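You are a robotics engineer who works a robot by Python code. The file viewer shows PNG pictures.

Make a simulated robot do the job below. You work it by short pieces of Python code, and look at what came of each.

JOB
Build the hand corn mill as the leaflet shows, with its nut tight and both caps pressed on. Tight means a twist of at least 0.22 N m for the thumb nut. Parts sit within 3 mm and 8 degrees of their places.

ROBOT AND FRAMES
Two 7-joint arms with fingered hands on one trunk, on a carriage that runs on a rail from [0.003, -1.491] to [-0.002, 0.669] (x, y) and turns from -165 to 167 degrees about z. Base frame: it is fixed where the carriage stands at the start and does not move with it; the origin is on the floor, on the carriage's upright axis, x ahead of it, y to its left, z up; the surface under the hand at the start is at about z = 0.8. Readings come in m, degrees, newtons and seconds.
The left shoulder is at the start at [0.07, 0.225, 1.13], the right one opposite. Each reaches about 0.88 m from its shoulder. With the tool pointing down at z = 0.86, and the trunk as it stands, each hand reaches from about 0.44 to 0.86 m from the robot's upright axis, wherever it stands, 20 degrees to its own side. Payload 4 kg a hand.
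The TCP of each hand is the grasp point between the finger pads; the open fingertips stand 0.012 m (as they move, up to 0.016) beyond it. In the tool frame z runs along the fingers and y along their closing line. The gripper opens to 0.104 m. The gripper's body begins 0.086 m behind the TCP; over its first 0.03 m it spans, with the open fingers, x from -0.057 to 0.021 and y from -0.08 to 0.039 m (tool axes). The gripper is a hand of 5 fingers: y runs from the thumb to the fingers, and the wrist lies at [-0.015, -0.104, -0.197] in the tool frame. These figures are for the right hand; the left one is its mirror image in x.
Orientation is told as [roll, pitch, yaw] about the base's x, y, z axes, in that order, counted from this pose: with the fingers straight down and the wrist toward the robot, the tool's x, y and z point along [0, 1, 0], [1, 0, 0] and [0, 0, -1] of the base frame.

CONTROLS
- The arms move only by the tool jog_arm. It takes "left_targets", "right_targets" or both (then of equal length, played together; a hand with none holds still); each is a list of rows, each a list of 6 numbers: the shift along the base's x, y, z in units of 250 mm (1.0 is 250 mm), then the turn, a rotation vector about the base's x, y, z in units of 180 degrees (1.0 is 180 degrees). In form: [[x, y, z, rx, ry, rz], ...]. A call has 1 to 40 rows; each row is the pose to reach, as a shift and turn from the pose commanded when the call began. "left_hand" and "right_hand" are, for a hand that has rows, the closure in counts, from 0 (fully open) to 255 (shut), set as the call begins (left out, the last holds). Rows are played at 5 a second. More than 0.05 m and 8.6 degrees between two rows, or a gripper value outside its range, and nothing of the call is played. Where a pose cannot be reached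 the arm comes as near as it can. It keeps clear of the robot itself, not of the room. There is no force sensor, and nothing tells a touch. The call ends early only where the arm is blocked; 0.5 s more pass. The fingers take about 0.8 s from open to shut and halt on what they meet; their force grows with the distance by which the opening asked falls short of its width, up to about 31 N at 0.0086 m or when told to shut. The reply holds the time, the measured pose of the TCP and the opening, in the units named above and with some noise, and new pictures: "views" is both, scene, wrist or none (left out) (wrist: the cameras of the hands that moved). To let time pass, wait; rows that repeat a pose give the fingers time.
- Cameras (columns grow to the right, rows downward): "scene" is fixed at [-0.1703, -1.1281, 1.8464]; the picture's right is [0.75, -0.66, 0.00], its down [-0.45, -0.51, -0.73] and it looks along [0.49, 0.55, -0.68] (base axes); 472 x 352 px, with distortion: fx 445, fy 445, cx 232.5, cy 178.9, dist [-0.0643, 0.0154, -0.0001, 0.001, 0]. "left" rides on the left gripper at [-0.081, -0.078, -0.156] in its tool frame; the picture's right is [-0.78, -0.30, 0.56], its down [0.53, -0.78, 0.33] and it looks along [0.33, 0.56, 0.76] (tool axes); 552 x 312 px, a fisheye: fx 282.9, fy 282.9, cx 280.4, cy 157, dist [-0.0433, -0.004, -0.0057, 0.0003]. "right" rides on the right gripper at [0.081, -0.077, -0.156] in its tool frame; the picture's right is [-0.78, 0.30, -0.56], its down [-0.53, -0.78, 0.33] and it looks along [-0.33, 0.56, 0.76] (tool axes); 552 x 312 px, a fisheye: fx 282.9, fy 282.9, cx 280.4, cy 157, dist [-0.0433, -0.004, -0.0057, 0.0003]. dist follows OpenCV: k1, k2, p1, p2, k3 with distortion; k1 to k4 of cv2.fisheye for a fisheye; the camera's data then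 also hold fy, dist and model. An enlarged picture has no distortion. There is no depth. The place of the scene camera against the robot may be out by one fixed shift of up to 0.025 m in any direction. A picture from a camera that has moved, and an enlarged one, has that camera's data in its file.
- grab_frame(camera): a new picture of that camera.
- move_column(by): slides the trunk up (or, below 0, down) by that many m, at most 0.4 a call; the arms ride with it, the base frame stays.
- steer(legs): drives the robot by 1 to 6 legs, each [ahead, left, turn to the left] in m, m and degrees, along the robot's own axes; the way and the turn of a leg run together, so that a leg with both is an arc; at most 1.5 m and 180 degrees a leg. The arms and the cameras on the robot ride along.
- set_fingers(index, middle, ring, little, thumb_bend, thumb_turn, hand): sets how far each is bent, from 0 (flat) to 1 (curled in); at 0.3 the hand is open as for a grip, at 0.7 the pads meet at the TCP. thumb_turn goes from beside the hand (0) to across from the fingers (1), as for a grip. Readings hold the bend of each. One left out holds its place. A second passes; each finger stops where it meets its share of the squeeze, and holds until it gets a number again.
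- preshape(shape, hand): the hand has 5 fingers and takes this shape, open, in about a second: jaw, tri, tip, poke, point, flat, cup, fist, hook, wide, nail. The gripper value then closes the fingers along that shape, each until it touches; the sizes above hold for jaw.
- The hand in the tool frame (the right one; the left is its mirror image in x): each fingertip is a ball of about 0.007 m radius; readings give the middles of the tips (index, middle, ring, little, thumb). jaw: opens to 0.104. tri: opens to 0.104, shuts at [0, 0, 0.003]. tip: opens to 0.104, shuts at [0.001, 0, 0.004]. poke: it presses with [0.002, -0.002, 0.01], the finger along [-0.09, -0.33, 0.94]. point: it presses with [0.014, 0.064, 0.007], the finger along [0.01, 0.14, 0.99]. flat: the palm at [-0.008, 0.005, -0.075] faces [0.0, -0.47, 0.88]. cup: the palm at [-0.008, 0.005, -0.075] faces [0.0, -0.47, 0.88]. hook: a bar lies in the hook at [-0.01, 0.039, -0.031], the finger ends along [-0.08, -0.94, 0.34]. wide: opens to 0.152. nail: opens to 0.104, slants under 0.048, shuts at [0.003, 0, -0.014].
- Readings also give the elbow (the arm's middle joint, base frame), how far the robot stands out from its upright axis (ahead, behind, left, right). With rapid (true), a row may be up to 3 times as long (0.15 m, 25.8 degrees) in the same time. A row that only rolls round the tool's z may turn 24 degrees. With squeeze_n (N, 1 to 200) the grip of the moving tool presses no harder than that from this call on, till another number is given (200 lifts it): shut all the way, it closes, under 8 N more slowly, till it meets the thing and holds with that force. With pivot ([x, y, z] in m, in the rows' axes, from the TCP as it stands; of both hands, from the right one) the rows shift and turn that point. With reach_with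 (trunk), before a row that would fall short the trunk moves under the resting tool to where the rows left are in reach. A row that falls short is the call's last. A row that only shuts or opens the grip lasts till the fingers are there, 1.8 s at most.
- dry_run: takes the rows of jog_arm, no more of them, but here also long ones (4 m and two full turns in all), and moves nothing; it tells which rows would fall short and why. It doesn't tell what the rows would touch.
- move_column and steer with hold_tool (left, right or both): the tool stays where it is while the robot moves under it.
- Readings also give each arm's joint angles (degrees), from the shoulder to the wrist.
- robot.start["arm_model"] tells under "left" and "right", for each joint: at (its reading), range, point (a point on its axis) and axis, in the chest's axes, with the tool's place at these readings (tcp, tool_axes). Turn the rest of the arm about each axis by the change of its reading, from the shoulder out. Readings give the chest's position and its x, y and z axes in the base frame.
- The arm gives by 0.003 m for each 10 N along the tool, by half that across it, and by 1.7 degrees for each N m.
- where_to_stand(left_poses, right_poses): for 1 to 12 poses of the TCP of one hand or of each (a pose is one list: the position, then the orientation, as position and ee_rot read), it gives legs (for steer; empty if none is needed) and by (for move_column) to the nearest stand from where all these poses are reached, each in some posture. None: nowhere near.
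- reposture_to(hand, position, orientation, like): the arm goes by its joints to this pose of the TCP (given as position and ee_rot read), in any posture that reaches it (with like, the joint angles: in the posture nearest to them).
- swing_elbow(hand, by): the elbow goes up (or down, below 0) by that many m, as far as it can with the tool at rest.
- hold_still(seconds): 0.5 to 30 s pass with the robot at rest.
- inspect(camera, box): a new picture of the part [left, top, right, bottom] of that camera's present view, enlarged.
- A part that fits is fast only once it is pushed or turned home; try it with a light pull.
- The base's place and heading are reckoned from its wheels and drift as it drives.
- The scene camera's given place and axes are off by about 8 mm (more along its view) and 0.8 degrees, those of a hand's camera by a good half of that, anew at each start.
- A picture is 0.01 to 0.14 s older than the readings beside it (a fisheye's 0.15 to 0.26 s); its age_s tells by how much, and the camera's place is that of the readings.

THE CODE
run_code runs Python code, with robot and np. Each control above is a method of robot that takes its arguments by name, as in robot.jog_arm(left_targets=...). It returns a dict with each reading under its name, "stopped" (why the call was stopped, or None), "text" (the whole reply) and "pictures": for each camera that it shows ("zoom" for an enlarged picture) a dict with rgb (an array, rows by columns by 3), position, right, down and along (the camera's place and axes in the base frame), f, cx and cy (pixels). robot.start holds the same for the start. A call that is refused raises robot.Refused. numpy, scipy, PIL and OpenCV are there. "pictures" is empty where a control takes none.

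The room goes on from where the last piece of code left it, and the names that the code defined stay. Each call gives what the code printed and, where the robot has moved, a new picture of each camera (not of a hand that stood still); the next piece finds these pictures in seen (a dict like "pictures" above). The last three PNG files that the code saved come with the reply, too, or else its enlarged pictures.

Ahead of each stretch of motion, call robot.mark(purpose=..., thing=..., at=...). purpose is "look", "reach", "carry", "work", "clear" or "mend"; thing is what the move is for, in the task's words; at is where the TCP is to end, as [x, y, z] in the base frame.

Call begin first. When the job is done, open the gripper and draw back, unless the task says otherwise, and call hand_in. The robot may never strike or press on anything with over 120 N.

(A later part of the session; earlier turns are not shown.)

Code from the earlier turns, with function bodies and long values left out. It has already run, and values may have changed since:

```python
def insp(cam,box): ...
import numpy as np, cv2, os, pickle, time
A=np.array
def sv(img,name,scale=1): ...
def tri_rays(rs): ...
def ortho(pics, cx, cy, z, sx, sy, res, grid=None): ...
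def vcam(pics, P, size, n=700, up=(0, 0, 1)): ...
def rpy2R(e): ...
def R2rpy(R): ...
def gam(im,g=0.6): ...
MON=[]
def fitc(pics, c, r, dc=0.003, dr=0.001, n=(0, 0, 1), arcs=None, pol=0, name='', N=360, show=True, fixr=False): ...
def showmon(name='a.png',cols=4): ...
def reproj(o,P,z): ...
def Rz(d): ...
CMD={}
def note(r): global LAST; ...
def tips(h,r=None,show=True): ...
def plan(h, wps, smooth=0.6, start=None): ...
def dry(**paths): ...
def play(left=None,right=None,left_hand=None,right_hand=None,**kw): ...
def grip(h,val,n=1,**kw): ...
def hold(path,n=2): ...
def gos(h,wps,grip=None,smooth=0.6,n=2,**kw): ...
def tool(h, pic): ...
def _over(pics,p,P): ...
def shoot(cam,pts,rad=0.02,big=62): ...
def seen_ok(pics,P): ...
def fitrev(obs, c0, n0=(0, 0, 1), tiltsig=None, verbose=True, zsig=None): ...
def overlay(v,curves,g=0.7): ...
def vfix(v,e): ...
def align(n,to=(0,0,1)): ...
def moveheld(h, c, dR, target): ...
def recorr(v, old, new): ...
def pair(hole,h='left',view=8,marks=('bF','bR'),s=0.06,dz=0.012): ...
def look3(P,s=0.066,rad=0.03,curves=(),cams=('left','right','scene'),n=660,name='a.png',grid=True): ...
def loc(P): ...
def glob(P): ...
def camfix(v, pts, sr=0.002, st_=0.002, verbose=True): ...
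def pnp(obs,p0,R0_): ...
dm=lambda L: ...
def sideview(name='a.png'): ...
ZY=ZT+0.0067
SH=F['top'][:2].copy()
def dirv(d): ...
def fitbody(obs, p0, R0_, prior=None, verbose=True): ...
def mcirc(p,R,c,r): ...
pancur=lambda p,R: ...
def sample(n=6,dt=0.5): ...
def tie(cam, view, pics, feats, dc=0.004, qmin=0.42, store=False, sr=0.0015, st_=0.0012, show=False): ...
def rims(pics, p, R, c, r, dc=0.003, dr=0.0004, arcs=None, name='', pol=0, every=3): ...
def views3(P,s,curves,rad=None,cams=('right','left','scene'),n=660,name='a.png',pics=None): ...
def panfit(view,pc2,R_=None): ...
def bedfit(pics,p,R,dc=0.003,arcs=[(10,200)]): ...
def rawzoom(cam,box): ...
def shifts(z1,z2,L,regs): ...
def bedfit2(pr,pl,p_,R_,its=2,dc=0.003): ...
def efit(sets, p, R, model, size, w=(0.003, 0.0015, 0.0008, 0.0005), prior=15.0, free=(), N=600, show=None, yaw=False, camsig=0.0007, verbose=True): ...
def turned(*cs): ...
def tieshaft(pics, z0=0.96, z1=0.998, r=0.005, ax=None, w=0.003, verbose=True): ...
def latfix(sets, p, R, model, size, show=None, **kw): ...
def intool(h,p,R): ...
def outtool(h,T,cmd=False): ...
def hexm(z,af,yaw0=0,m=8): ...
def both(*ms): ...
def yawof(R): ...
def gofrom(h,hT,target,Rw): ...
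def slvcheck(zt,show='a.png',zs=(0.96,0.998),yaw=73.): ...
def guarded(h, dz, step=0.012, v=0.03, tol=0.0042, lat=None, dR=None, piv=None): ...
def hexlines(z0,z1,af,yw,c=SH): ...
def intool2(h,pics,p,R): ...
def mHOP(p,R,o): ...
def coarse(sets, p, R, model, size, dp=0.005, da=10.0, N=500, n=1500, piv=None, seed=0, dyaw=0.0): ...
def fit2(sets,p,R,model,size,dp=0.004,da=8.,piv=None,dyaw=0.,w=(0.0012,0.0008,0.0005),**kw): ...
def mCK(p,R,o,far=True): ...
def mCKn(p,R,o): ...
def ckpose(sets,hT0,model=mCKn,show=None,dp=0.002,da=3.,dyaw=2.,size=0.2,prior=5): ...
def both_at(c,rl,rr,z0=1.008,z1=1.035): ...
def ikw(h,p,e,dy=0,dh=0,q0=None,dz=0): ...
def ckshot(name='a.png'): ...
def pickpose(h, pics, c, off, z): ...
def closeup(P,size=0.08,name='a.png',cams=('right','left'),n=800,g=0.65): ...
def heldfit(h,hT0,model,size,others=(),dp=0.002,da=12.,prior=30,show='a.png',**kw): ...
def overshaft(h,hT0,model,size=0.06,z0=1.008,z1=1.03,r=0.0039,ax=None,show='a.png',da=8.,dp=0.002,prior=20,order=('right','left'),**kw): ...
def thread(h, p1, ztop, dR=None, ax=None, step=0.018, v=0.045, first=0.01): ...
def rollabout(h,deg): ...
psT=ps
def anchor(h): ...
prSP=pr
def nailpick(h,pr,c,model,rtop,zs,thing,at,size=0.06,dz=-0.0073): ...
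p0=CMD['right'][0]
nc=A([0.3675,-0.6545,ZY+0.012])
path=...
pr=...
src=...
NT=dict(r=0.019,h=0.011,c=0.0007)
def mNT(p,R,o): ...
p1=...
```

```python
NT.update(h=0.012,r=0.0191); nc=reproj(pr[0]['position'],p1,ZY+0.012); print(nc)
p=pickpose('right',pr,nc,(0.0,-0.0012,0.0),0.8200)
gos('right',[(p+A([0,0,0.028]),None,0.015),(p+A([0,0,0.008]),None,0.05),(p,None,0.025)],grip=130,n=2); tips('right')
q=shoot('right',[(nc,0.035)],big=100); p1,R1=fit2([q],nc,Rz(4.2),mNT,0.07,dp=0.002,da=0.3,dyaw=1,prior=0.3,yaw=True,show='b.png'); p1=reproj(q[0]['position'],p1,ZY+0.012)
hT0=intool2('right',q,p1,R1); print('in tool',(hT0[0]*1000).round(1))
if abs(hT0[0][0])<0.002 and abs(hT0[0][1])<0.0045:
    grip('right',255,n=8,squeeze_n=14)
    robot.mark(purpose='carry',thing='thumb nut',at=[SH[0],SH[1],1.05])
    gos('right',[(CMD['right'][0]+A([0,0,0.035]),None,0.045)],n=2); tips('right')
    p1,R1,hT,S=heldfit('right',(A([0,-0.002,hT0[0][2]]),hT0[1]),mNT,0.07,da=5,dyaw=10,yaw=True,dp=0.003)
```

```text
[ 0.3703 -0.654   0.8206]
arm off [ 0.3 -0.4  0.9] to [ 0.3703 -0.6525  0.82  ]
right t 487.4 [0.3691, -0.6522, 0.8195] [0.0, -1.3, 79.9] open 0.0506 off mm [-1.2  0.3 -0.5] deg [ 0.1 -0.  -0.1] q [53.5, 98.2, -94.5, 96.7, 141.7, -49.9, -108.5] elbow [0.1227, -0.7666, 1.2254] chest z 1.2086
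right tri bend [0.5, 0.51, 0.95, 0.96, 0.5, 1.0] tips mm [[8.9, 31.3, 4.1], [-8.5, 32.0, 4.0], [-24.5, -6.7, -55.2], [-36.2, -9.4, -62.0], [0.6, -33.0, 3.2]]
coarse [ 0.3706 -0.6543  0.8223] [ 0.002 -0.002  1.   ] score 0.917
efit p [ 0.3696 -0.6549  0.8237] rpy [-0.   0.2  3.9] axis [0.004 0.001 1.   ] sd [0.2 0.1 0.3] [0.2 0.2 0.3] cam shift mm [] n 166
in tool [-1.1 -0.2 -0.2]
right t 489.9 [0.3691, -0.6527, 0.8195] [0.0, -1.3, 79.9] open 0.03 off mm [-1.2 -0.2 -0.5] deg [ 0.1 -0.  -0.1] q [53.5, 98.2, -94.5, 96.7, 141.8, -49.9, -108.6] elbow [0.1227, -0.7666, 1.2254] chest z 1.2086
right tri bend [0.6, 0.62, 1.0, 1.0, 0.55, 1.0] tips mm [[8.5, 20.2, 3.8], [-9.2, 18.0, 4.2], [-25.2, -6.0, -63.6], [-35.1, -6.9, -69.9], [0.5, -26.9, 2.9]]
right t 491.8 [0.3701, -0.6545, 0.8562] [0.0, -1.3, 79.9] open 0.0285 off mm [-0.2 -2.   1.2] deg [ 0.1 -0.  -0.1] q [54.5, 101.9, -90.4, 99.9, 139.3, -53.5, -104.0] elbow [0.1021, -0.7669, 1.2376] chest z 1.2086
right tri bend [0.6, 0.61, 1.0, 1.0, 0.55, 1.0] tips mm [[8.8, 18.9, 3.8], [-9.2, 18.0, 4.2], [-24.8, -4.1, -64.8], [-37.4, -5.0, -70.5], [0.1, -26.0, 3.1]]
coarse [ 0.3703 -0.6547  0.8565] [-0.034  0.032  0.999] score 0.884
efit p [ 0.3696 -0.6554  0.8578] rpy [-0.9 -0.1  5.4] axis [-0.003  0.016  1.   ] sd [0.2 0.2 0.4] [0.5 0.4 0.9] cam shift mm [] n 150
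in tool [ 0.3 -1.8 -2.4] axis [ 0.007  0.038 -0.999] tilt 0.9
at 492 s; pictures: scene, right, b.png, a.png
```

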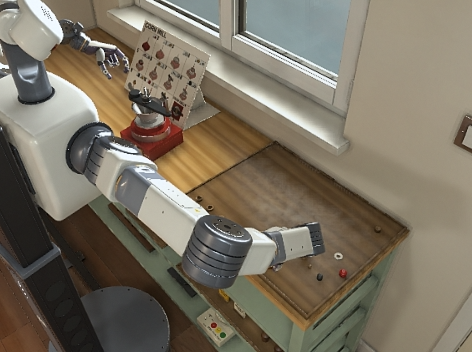

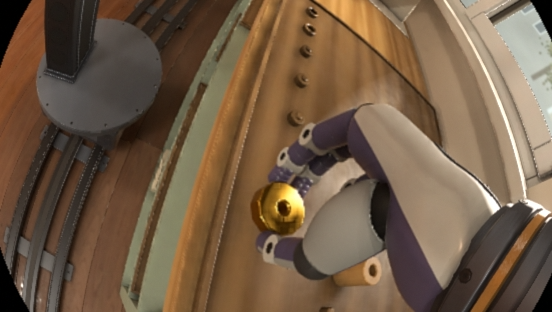

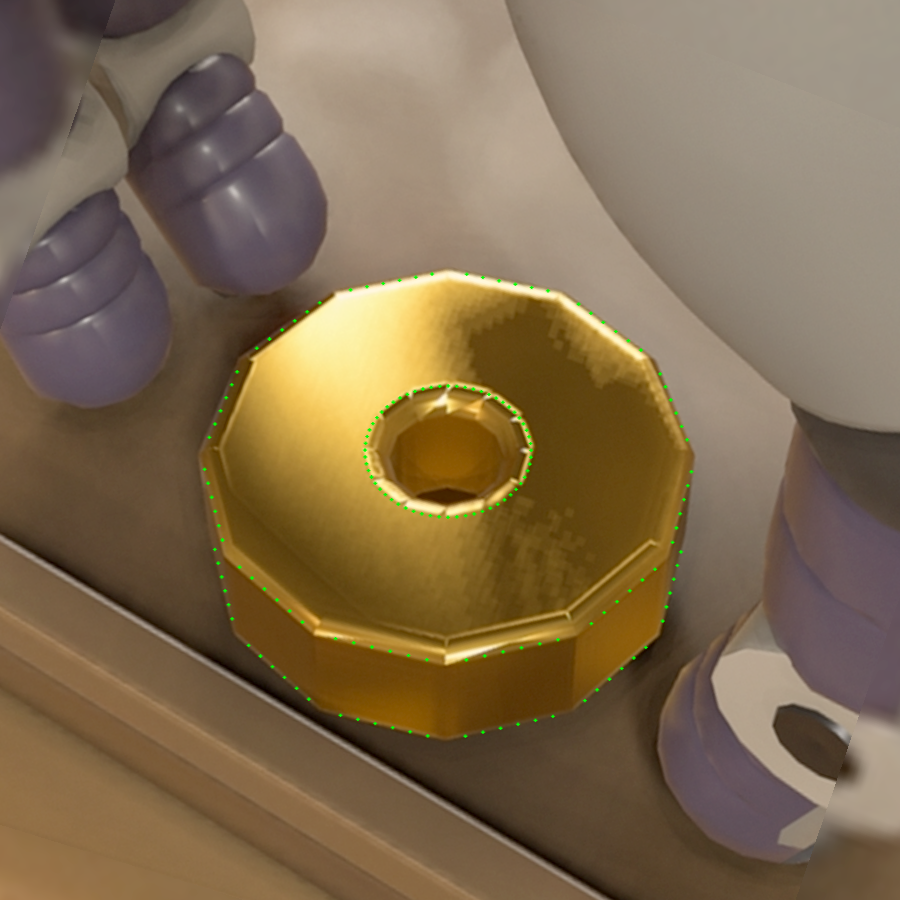

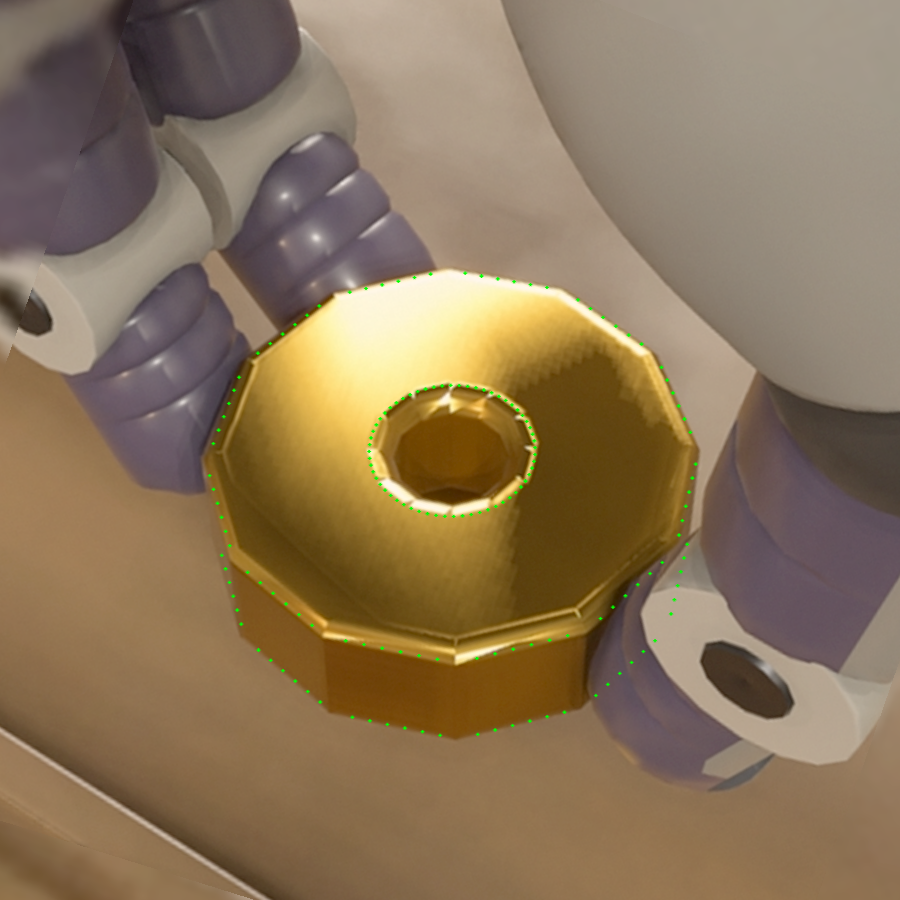

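```python
NT.update(r=0.0193); hT=(A([-0.0005,-0.0012,-0.0008]),hT[1])
Rt=rpy2R((0,-1.5,110)); pt=A([SH[0],SH[1],1.058])-Rt@hT[0]
path=hold(plan('right',[((0.455,-0.46,0.935),(0,-1.3,86),0.22),((0.50,-0.15,1.08),(0,-1.5,102),0.235),(pt+A([0.004,-0.015,0.016]),Rt,0.2),(pt,None,0.05)]),3)
if dry(right=path):
    play(right=path); tips('right')
    p1,R1,S=overshaft('right',hT,mNT,size=0.07,z0=1.011,z1=1.024,yaw=True,dyaw=4,da=4)
```

```text
dry right 26 every row is in reach
right t 497.1 [0.449, 0.0349, 1.0563] [-0.3, -1.7, 110.0] open 0.0286 off mm [-0.  -0.8 -0.9] deg [ 0.3 -0.2 -0. ] q [86.8, 1.6, -78.2, 76.7, 102.4, -66.3, -30.2] elbow [0.438, -0.3738, 1.1921] chest z 1.2084
right tri bend [0.61, 0.62, 1.0, 1.0, 0.55, 1.0] tips mm [[8.8, 18.9, 3.8], [-9.2, 18.0, 4.2], [-24.8, -4.1, -64.8], [-37.4, -5.0, -70.5], [0.1, -26.0, 3.1]]
shaft seen 0.15 mm along [-0.9   0.43  0.  ]
shaft seen 0.9 mm along [0.94 0.34 0.  ]
coarse [0.451  0.0353 1.0559] [0.059 0.002 0.998] score 0.663
efit p [0.4508 0.0363 1.0553] rpy [ 0.9  2.4 37.1] axis [0.042 0.013 0.999] sd [0.1 0.3 0.4] [0.3 0.4 1. ] cam shift mm [[0.0, -0.8]] n 192
in tool [-2.4  0.7  1.9] from axis mm [0.95 1.59] z 1.0553 tilt 2.5
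at 497 s; pictures: scene, right, b.png, a.png
```

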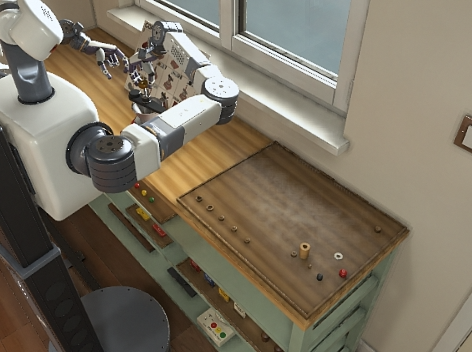

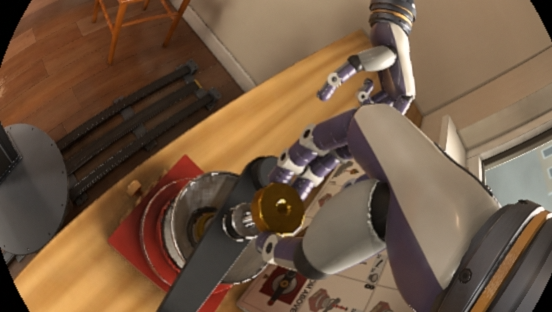

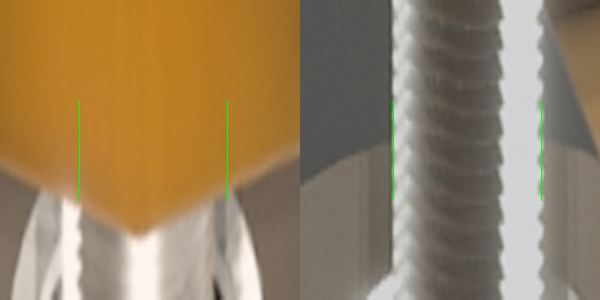

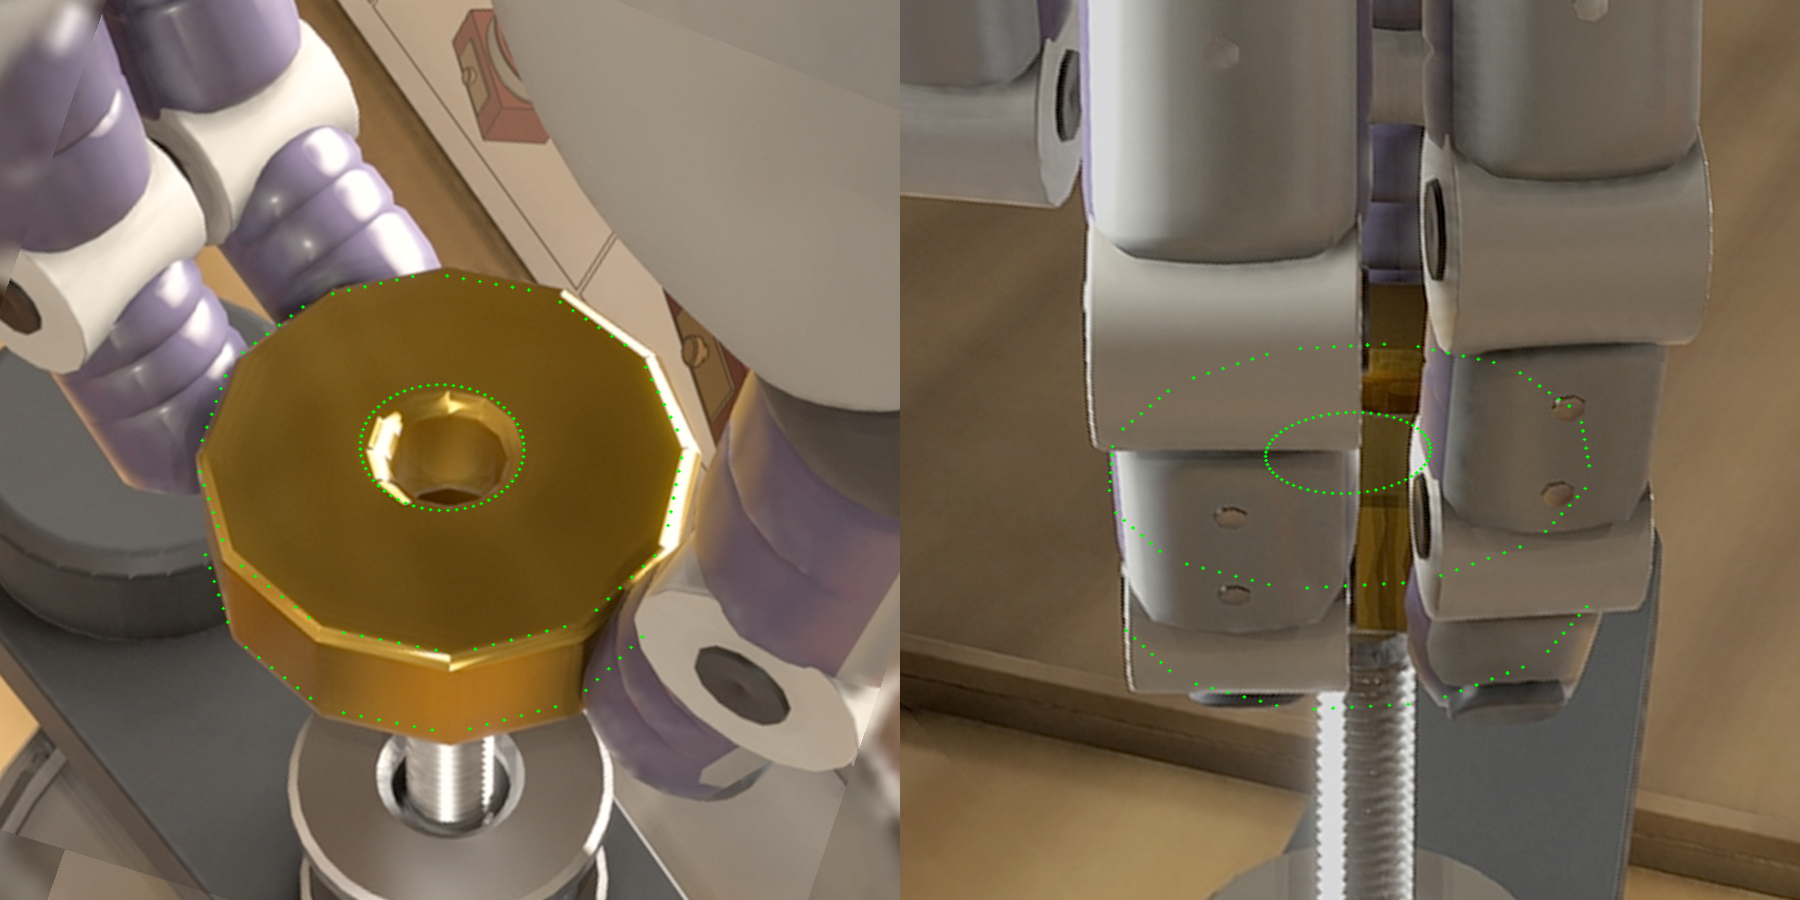

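```python
pr=shoot('right',[(A([SH[0],SH[1],1.05]),0.035),(A([SH[0],SH[1],1.008]),0.02)],big=100); pr=tieshaft(pr,1.003,1.012,r=0.0039); showmon('b.png')
pt_,Rt_=tool('right',pr[0]); print(pt_,R2rpy(Rt_))
p1,R1=fit2([pr],pt_+Rt_@hT[0],Rt_@hT[1],mNT,0.07,dp=0.0015,da=3,dyaw=3,prior=5,yaw=True,show='a.png')
hT=intool2('right',pr,p1,R1); print('in tool',hT[0]*1000,(p1[:2]-A(SH[:2]))*1000)
f=fitc(pr,A([SH[0],SH[1],1.0056]),0.0142,0.004,0.0006,arcs=[(130,360)],name='washer'); print(f['c'],f['r']); showmon('c.png')
```

```text
shaft seen -0.65 mm along [-0.9   0.43  0.  ]
[0.4488 0.0348 1.0571] [ -0.4121  -1.6907 109.8203]
coarse [0.4501 0.0353 1.0559] [ 0.031 -0.046  0.998] score 0.678
efit p [0.4499 0.0358 1.0553] rpy [ 2.4 -1.3 35.7] axis [ 0.006 -0.048  0.999] sd [0.1 0.3 0.4] [0.5 0.4 0.9] cam shift mm [] n 127
in tool [-1.3458  0.4494  1.8285] [0.0482 1.0123]
[0.4507 0.0363 1.0056] 0.014384805982806486
at 497 s; pictures: b.png, a.png, c.png
```

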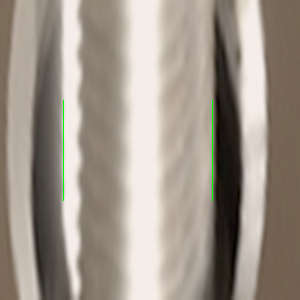

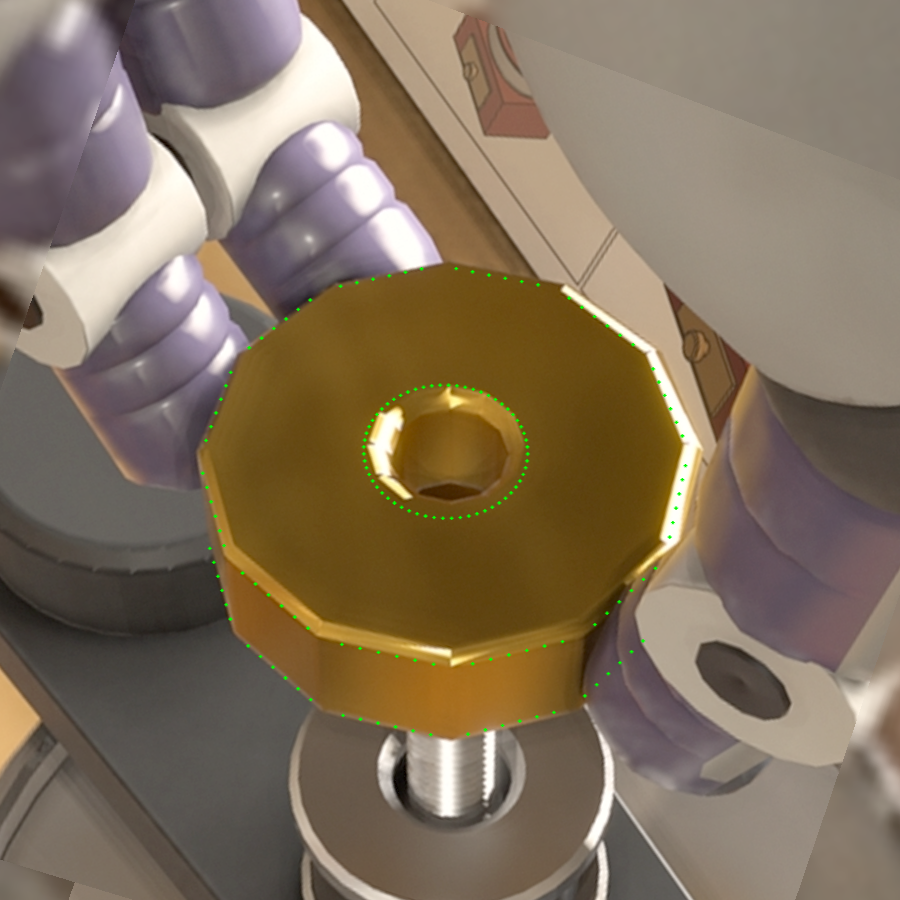

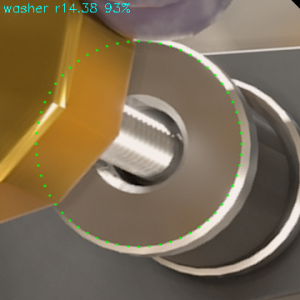

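```python
def rawim(cam,box): return insp(cam,box)['rgb']
boxN=[235,165,335,265]; a0=rawim('right',boxN)
ok=guarded('right',-0.007,step=0.0035,v=0.01,lat=[0.00035,0.0003,0]); tips('right'); time.sleep(0.3)
a1=rawim('right',boxN); sv(np.hstack([gam(a0,0.7),gam(a1,0.7)]),'b.png')
S=closeup(A([SH[0],SH[1],1.04]),0.08)
```

```text
step 0 z 1.0537 off [-0.5 -1.4 -0.1] fingers 0.0
 step 1 z 1.0502 off [ 0.2 -1.   3.3] fingers 0.0
right tri bend [0.61, 0.62, 1.0, 1.0, 0.55, 1.0] tips mm [[8.8, 18.9, 3.8], [-9.5, 17.0, 4.2], [-24.8, -4.1, -64.8], [-37.4, -5.0, -70.5], [0.1, -26.0, 3.1]]
at 499 s; pictures: scene, right, b.png, a.png
```

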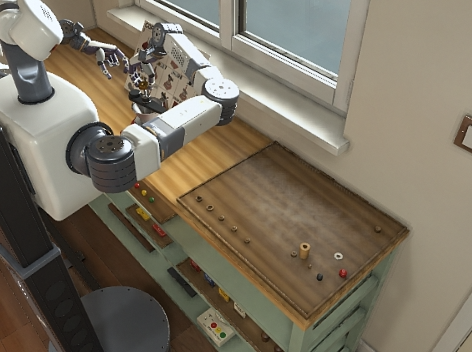

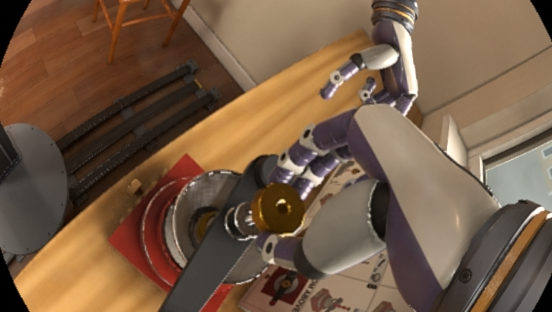

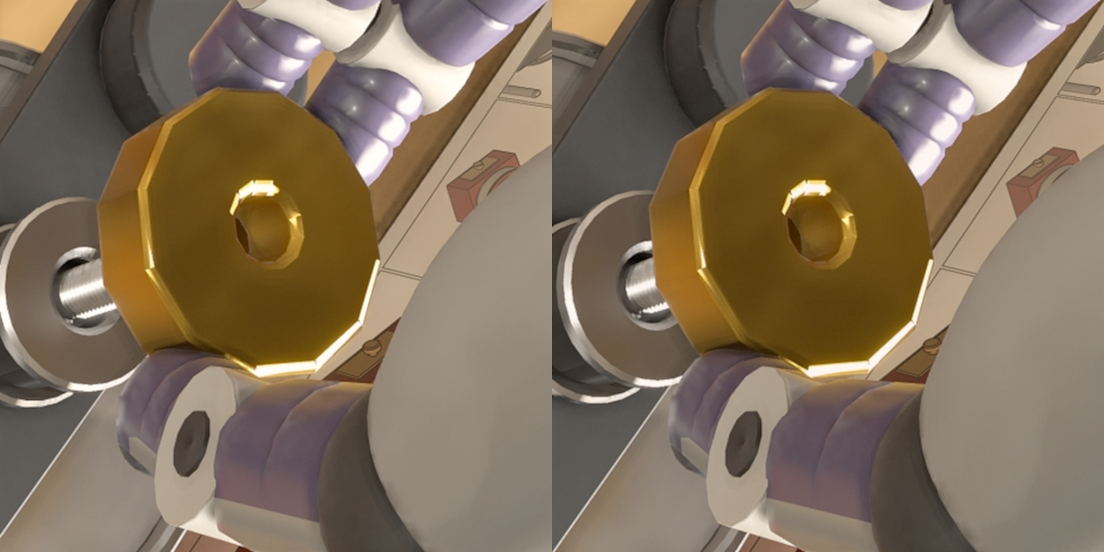

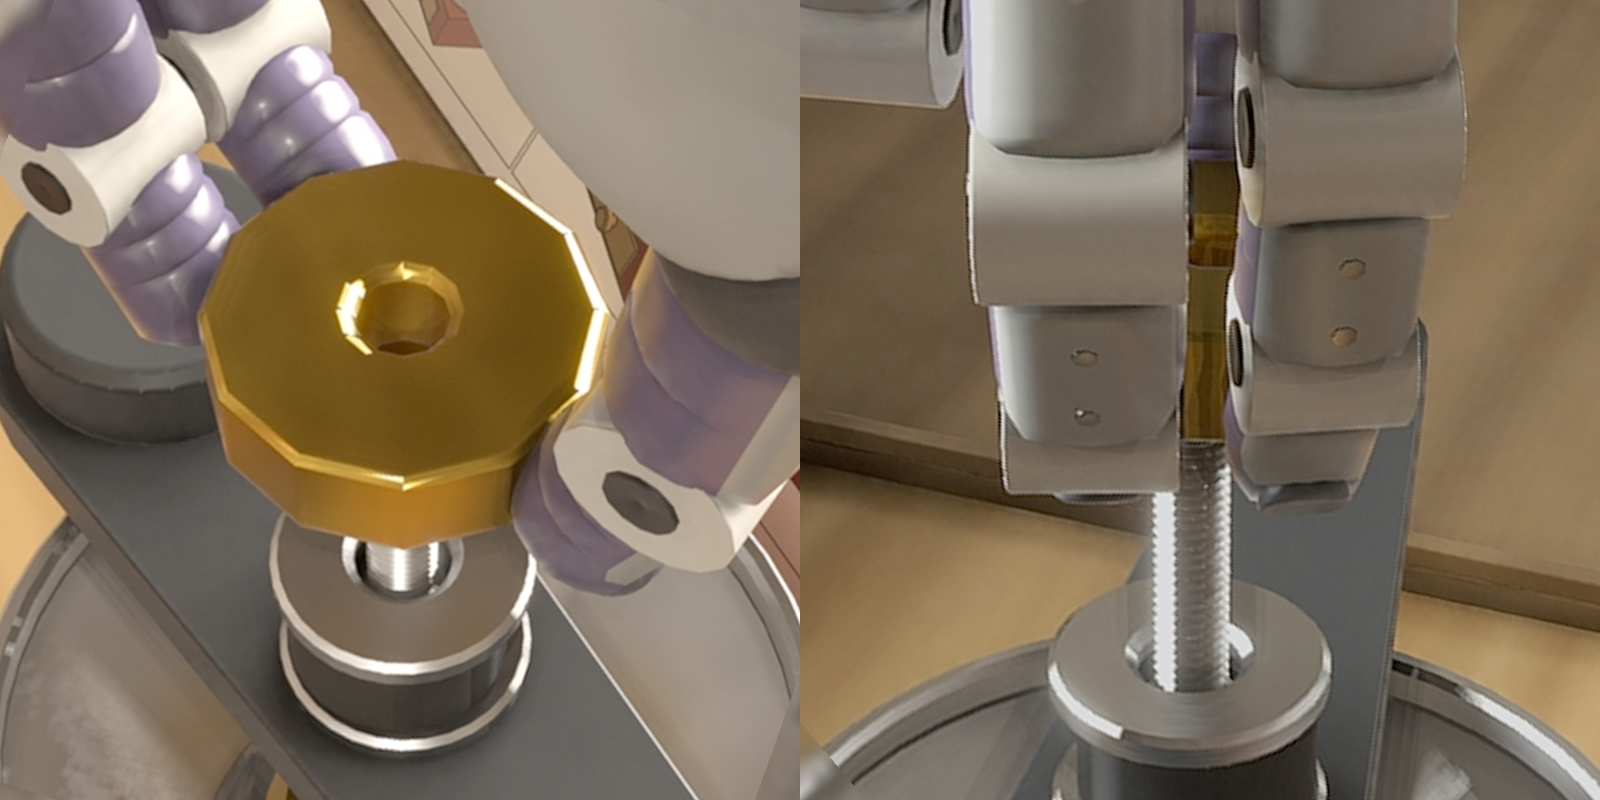

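```python
src='''
def turnpath(h,deg,dz=0.,rate=8.0,ax=None,start=None,ease=True):
    p0,R0_=start or CMD[h]; ax=A([p0[0],p0[1],0]) if ax is None else A([ax[0],ax[1],0.]); n=int(np.ceil(abs(deg)/rate)); out=[]
    for i in range(1,n+1):
        s=i/n; D=Rz(deg*s); out.append((ax+D@(p0-ax)+A([0,0,dz*s]),D@R0_))
    return out
'''
open('/workdir/lib20.py','a').write(src); exec(src)
robot.mark(purpose='work',thing='thumb nut',at=[SH[0],SH[1],1.05])
axc=CMD['right'][0]+CMD['right'][1]@A([-0.0008,-0.0006,0]); print(axc)
path=hold(turnpath('right',-100,dz=0.0005,ax=axc),2)
if dry(right=path):
    play(right=path); tips('right')
    a2=rawim('right',boxN); sv(np.hstack([gam(a1,0.7),gam(a2,0.7)]),'c.png')
    p1,R1,S=overshaft('right',hT,mNT,size=0.07,z0=1.006,z1=1.016,yaw=True,dyaw=15,da=3,dp=0.003)
```

```text
[0.4503 0.0357 1.0502]
dry right 15 every row is in reach
right t 501.6 [0.4511, 0.0353, 1.0511] [0.2, -1.8, 10.0] open 0.0288 off mm [ 0.3 -1.3  0.4] deg [ 0.2 -0.3  0. ] q [99.5, -8.8, -92.2, 90.2, 60.8, -90.9, 97.5] elbow [0.4126, -0.3123, 1.2617] chest z 1.2084
right tri bend [0.61, 0.61, 1.0, 1.0, 0.57, 1.0] tips mm [[8.8, 18.9, 3.8], [-9.5, 17.0, 4.2], [-24.8, -4.1, -64.8], [-37.4, -5.0, -70.5], [-1.1, -25.2, 3.6]]
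shaft seen -0.3 mm along [0.57 0.82 0.  ]
shaft seen 1.05 mm along [0.94 0.34 0.  ]
coarse [0.4543 0.0298 1.0464] [-0.005 -0.035  0.999] score 0.791
efit p [0.4541 0.03   1.0469] rpy [ -0.6   0.8 -65.8] axis [ 0.015 -0.009  1.   ] sd [0.3 0.2 0.4] [0.3 0.4 1. ] cam shift mm [[-0.2, 0.8]] n 183
in tool [-4.6  2.2  4.5] from axis mm [ 4.17 -4.72] z 1.0469 tilt 1.0
at 502 s; pictures: scene, right, c.png, b.png, a.png
```

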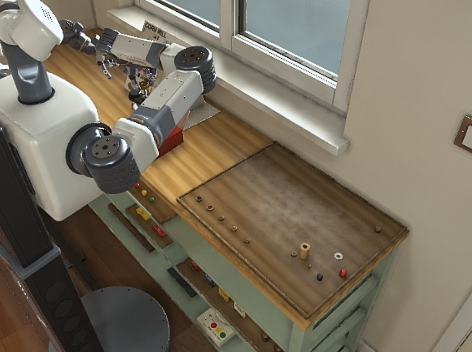

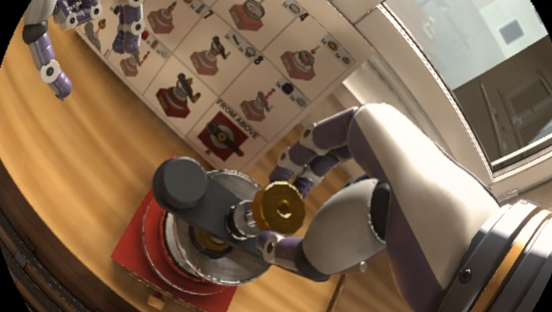

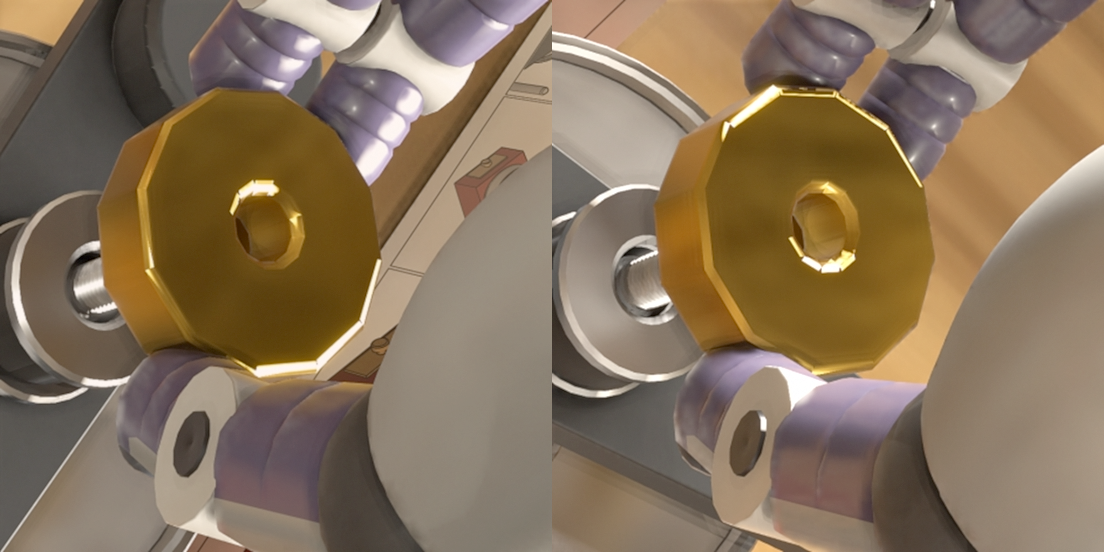

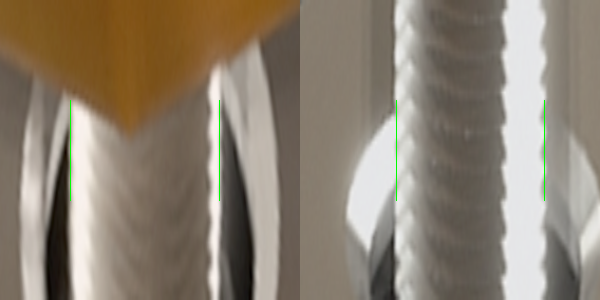

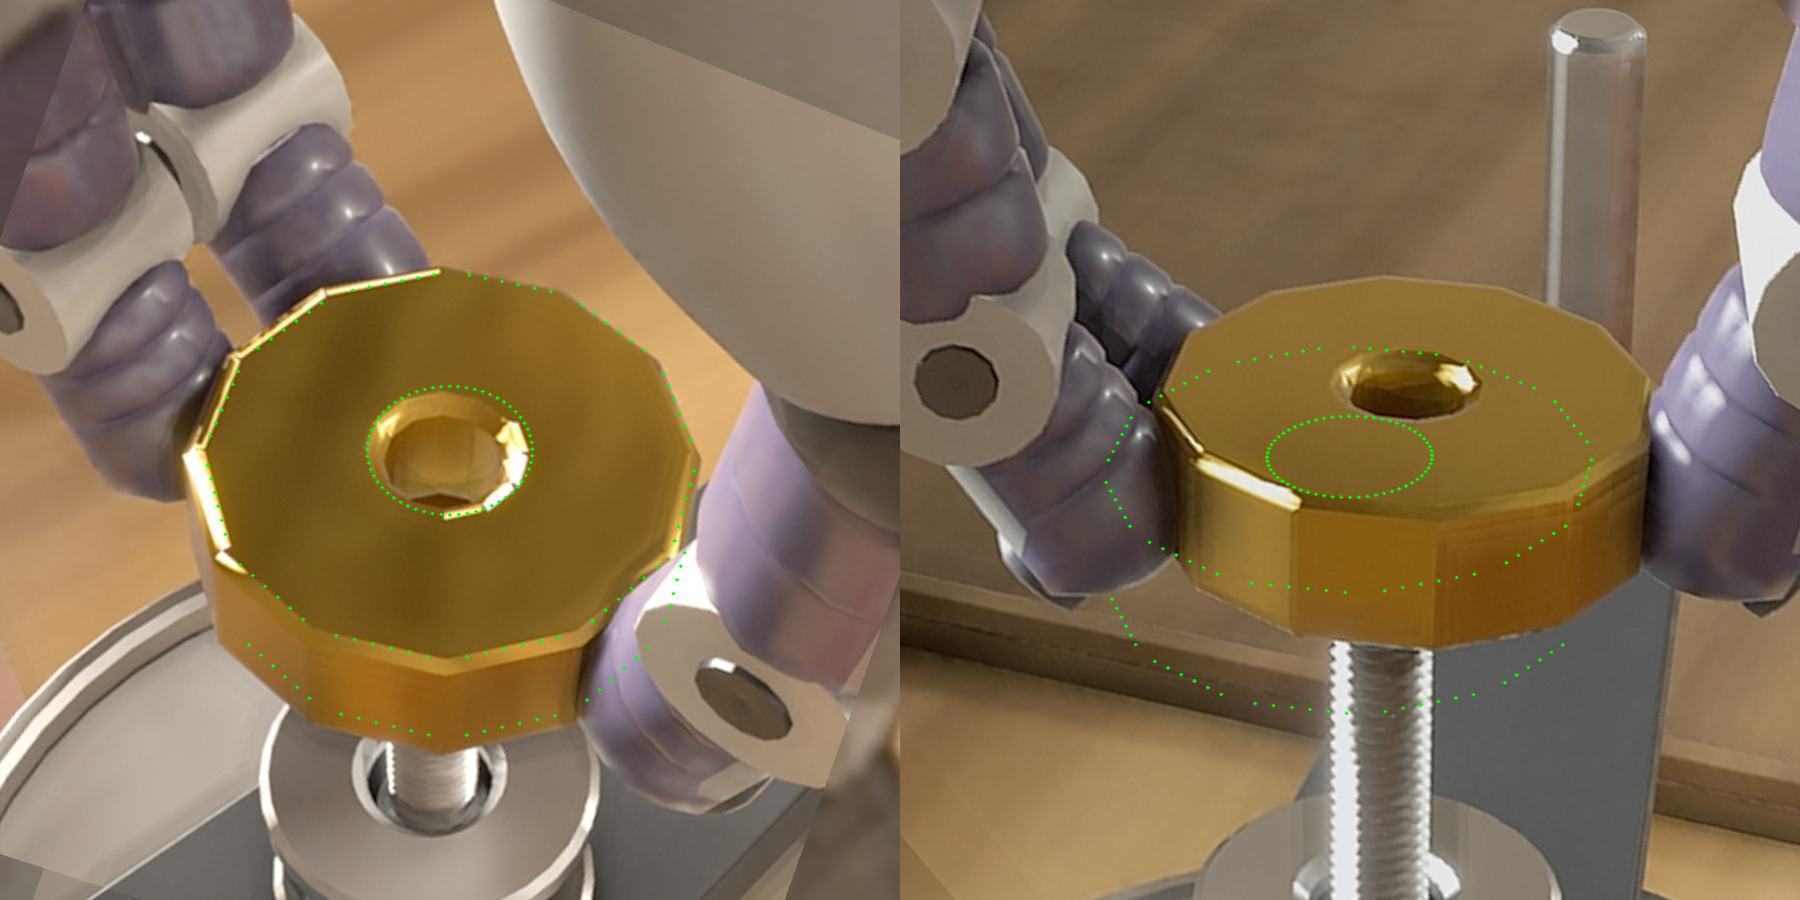

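```python
NT.update(r=0.0193)
p1,R1=fit2(S,A([0.4482,0.0345,1.0535]),Rz(-65.8),mNT,0.07,dp=0.002,da=5,dyaw=4,prior=10,yaw=True,camsig=0.0012,show='a.png')
print((p1[:2]-A(SH[:2]))*1000, 'bottom',((p1-0.012*R1[:,2])[:2]-A(SH[:2]))*1000)
f=fitc(S[1],A([SH[0],SH[1],1.0056]),0.0142,0.004,0.0006,name='washer'); g=fitc(S[0],A([SH[0],SH[1],1.0056]),0.0142,0.004,0.0006,name='washer'); print(f['c'],g['c'],tri_rays([(f['o'],f['d']),(g['o'],g['d'])])); showmon('b.png')
```

```text
coarse [0.4485 0.0347 1.0558] [ 0.02  -0.039  0.999] score 1.045
efit p [0.4507 0.0326 1.0515] rpy [  0.7   1.5 -65. ] axis [ 0.    -0.028  1.   ] sd [0.2 0.1 0.3] [0.2 0.2 0.7] cam shift mm [[1.9, -2.3]] n 299
[ 0.8394 -2.1329] bottom [ 0.8348 -1.7936]
[0.4513 0.0316 1.0056] [0.451  0.0341 1.0056] (array([0.4499, 0.035 , 1.0083]), [np.float64(0.19), np.float64(0.19)])
at 502 s; pictures: a.png, b.png
```

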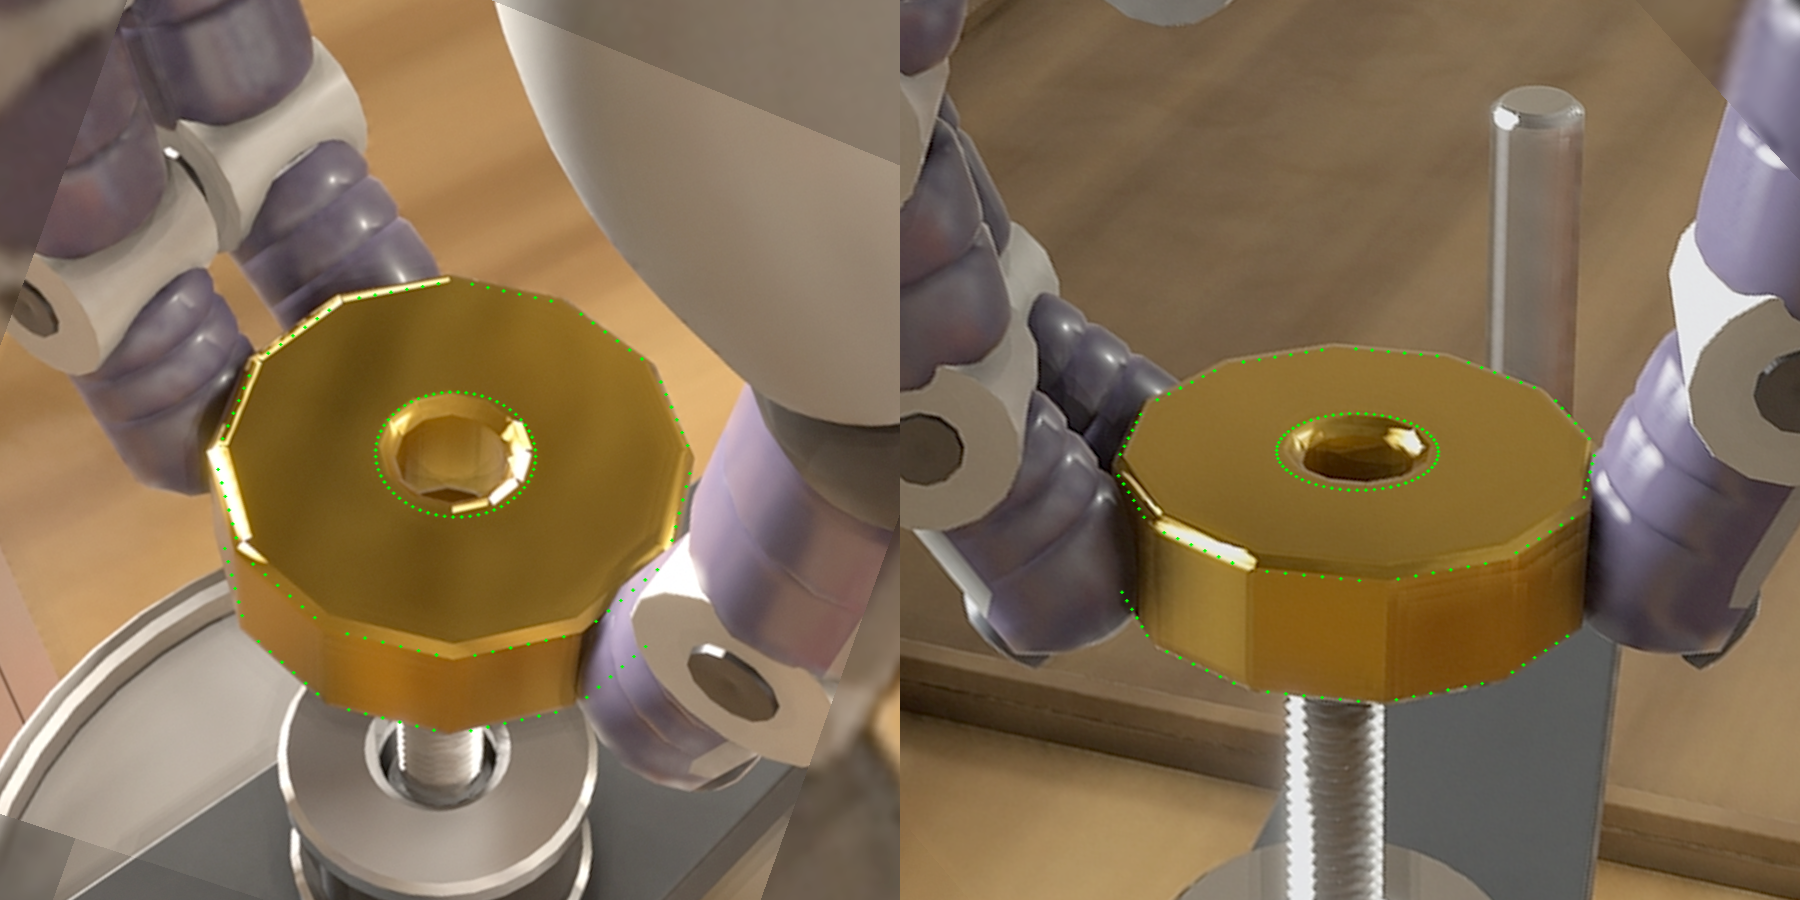

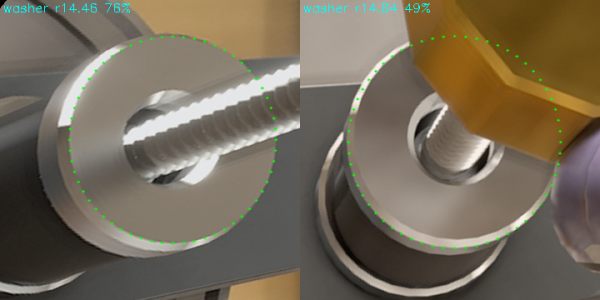

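```python
robot.mark(purpose='mend',thing='thumb nut',at=[SH[0]+0.001,SH[1],1.053])
p0,R0_=CMD['right']; cn=p0+R0_@A([-0.0008,-0.0015,0]); D=Rz(45)@align(R1[:,2]*A([1,0.6,1]))
pt=cn+A([0.0017,-0.0002,0.0025])+D@(p0-cn)
path=hold(plan('right',[(p0+A([0,0,0.0025]),None,0.02),(pt,D@R0_,0.02)],smooth=0.2),2)
play(right=path); tips('right')
def nutfit(yaw,z,show='a.png',dyaw=15,z0=1.008,z1=1.016):
    c=A([SH[0],SH[1],z]); MON.clear(); raw={k:shoot(k,[(c,0.035),(A([SH[0],SH[1],1.012]),0.02)],big=100) for k in ('right','left')}
    S=[tieshaft(raw['right'],z0-0.003,z1-0.003,r=0.0039),tieshaft(raw['left'],z0+0.002,z1+0.01,r=0.0039)]; showmon('b.png')
    p,R=fit2(S,c,Rz(yaw),mNT,0.07,dp=0.003,da=4,dyaw=dyaw,prior=10,yaw=True,camsig=0.0012,show=show)
    xy=latfix(S,p,R,mNT,0.07,w=(0.0012,0.0008,0.0005),prior=3,yaw=True,verbose=False)
    return p,R,xy,S
p1,R1,xy,S=nutfit(-65+45,1.056)
```

```text
right t 503.7 [0.4522, 0.0352, 1.0549] [-0.9, -1.8, 54.9] open 0.0296 off mm [ 0.9 -1.9  1.7] deg [ 0.4 -0.2 -0.1] q [96.5, 3.1, -89.9, 95.5, 66.2, -64.2, 52.1] elbow [0.4344, -0.3802, 1.246] chest z 1.2096
right tri bend [0.61, 0.62, 1.0, 1.0, 0.55, 1.0] tips mm [[8.8, 18.9, 3.8], [-9.0, 17.8, 3.1], [-24.8, -4.1, -64.8], [-37.4, -5.0, -70.5], [1.0, -25.6, 2.9]]
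shaft seen 0.45 mm along [-0.16  0.99  0.  ]
shaft seen 0.85 mm along [0.94 0.34 0.  ]
coarse [0.4503 0.0334 1.058 ] [-0.003 -0.002  1.   ] score 1.37
efit p [0.4506 0.0334 1.0576] rpy [  0.8  -0.5 -19.6] axis [-0.012 -0.01   1.   ] sd [0.2 0.1 0.3] [0.2 0.2 0.7] cam shift mm [[0.9, -0.3]] n 273
crossed [0.4499 0.0333] from shaft mm [ 0.  -1.4]
at 504 s; pictures: scene, right, b.png, a.png
```

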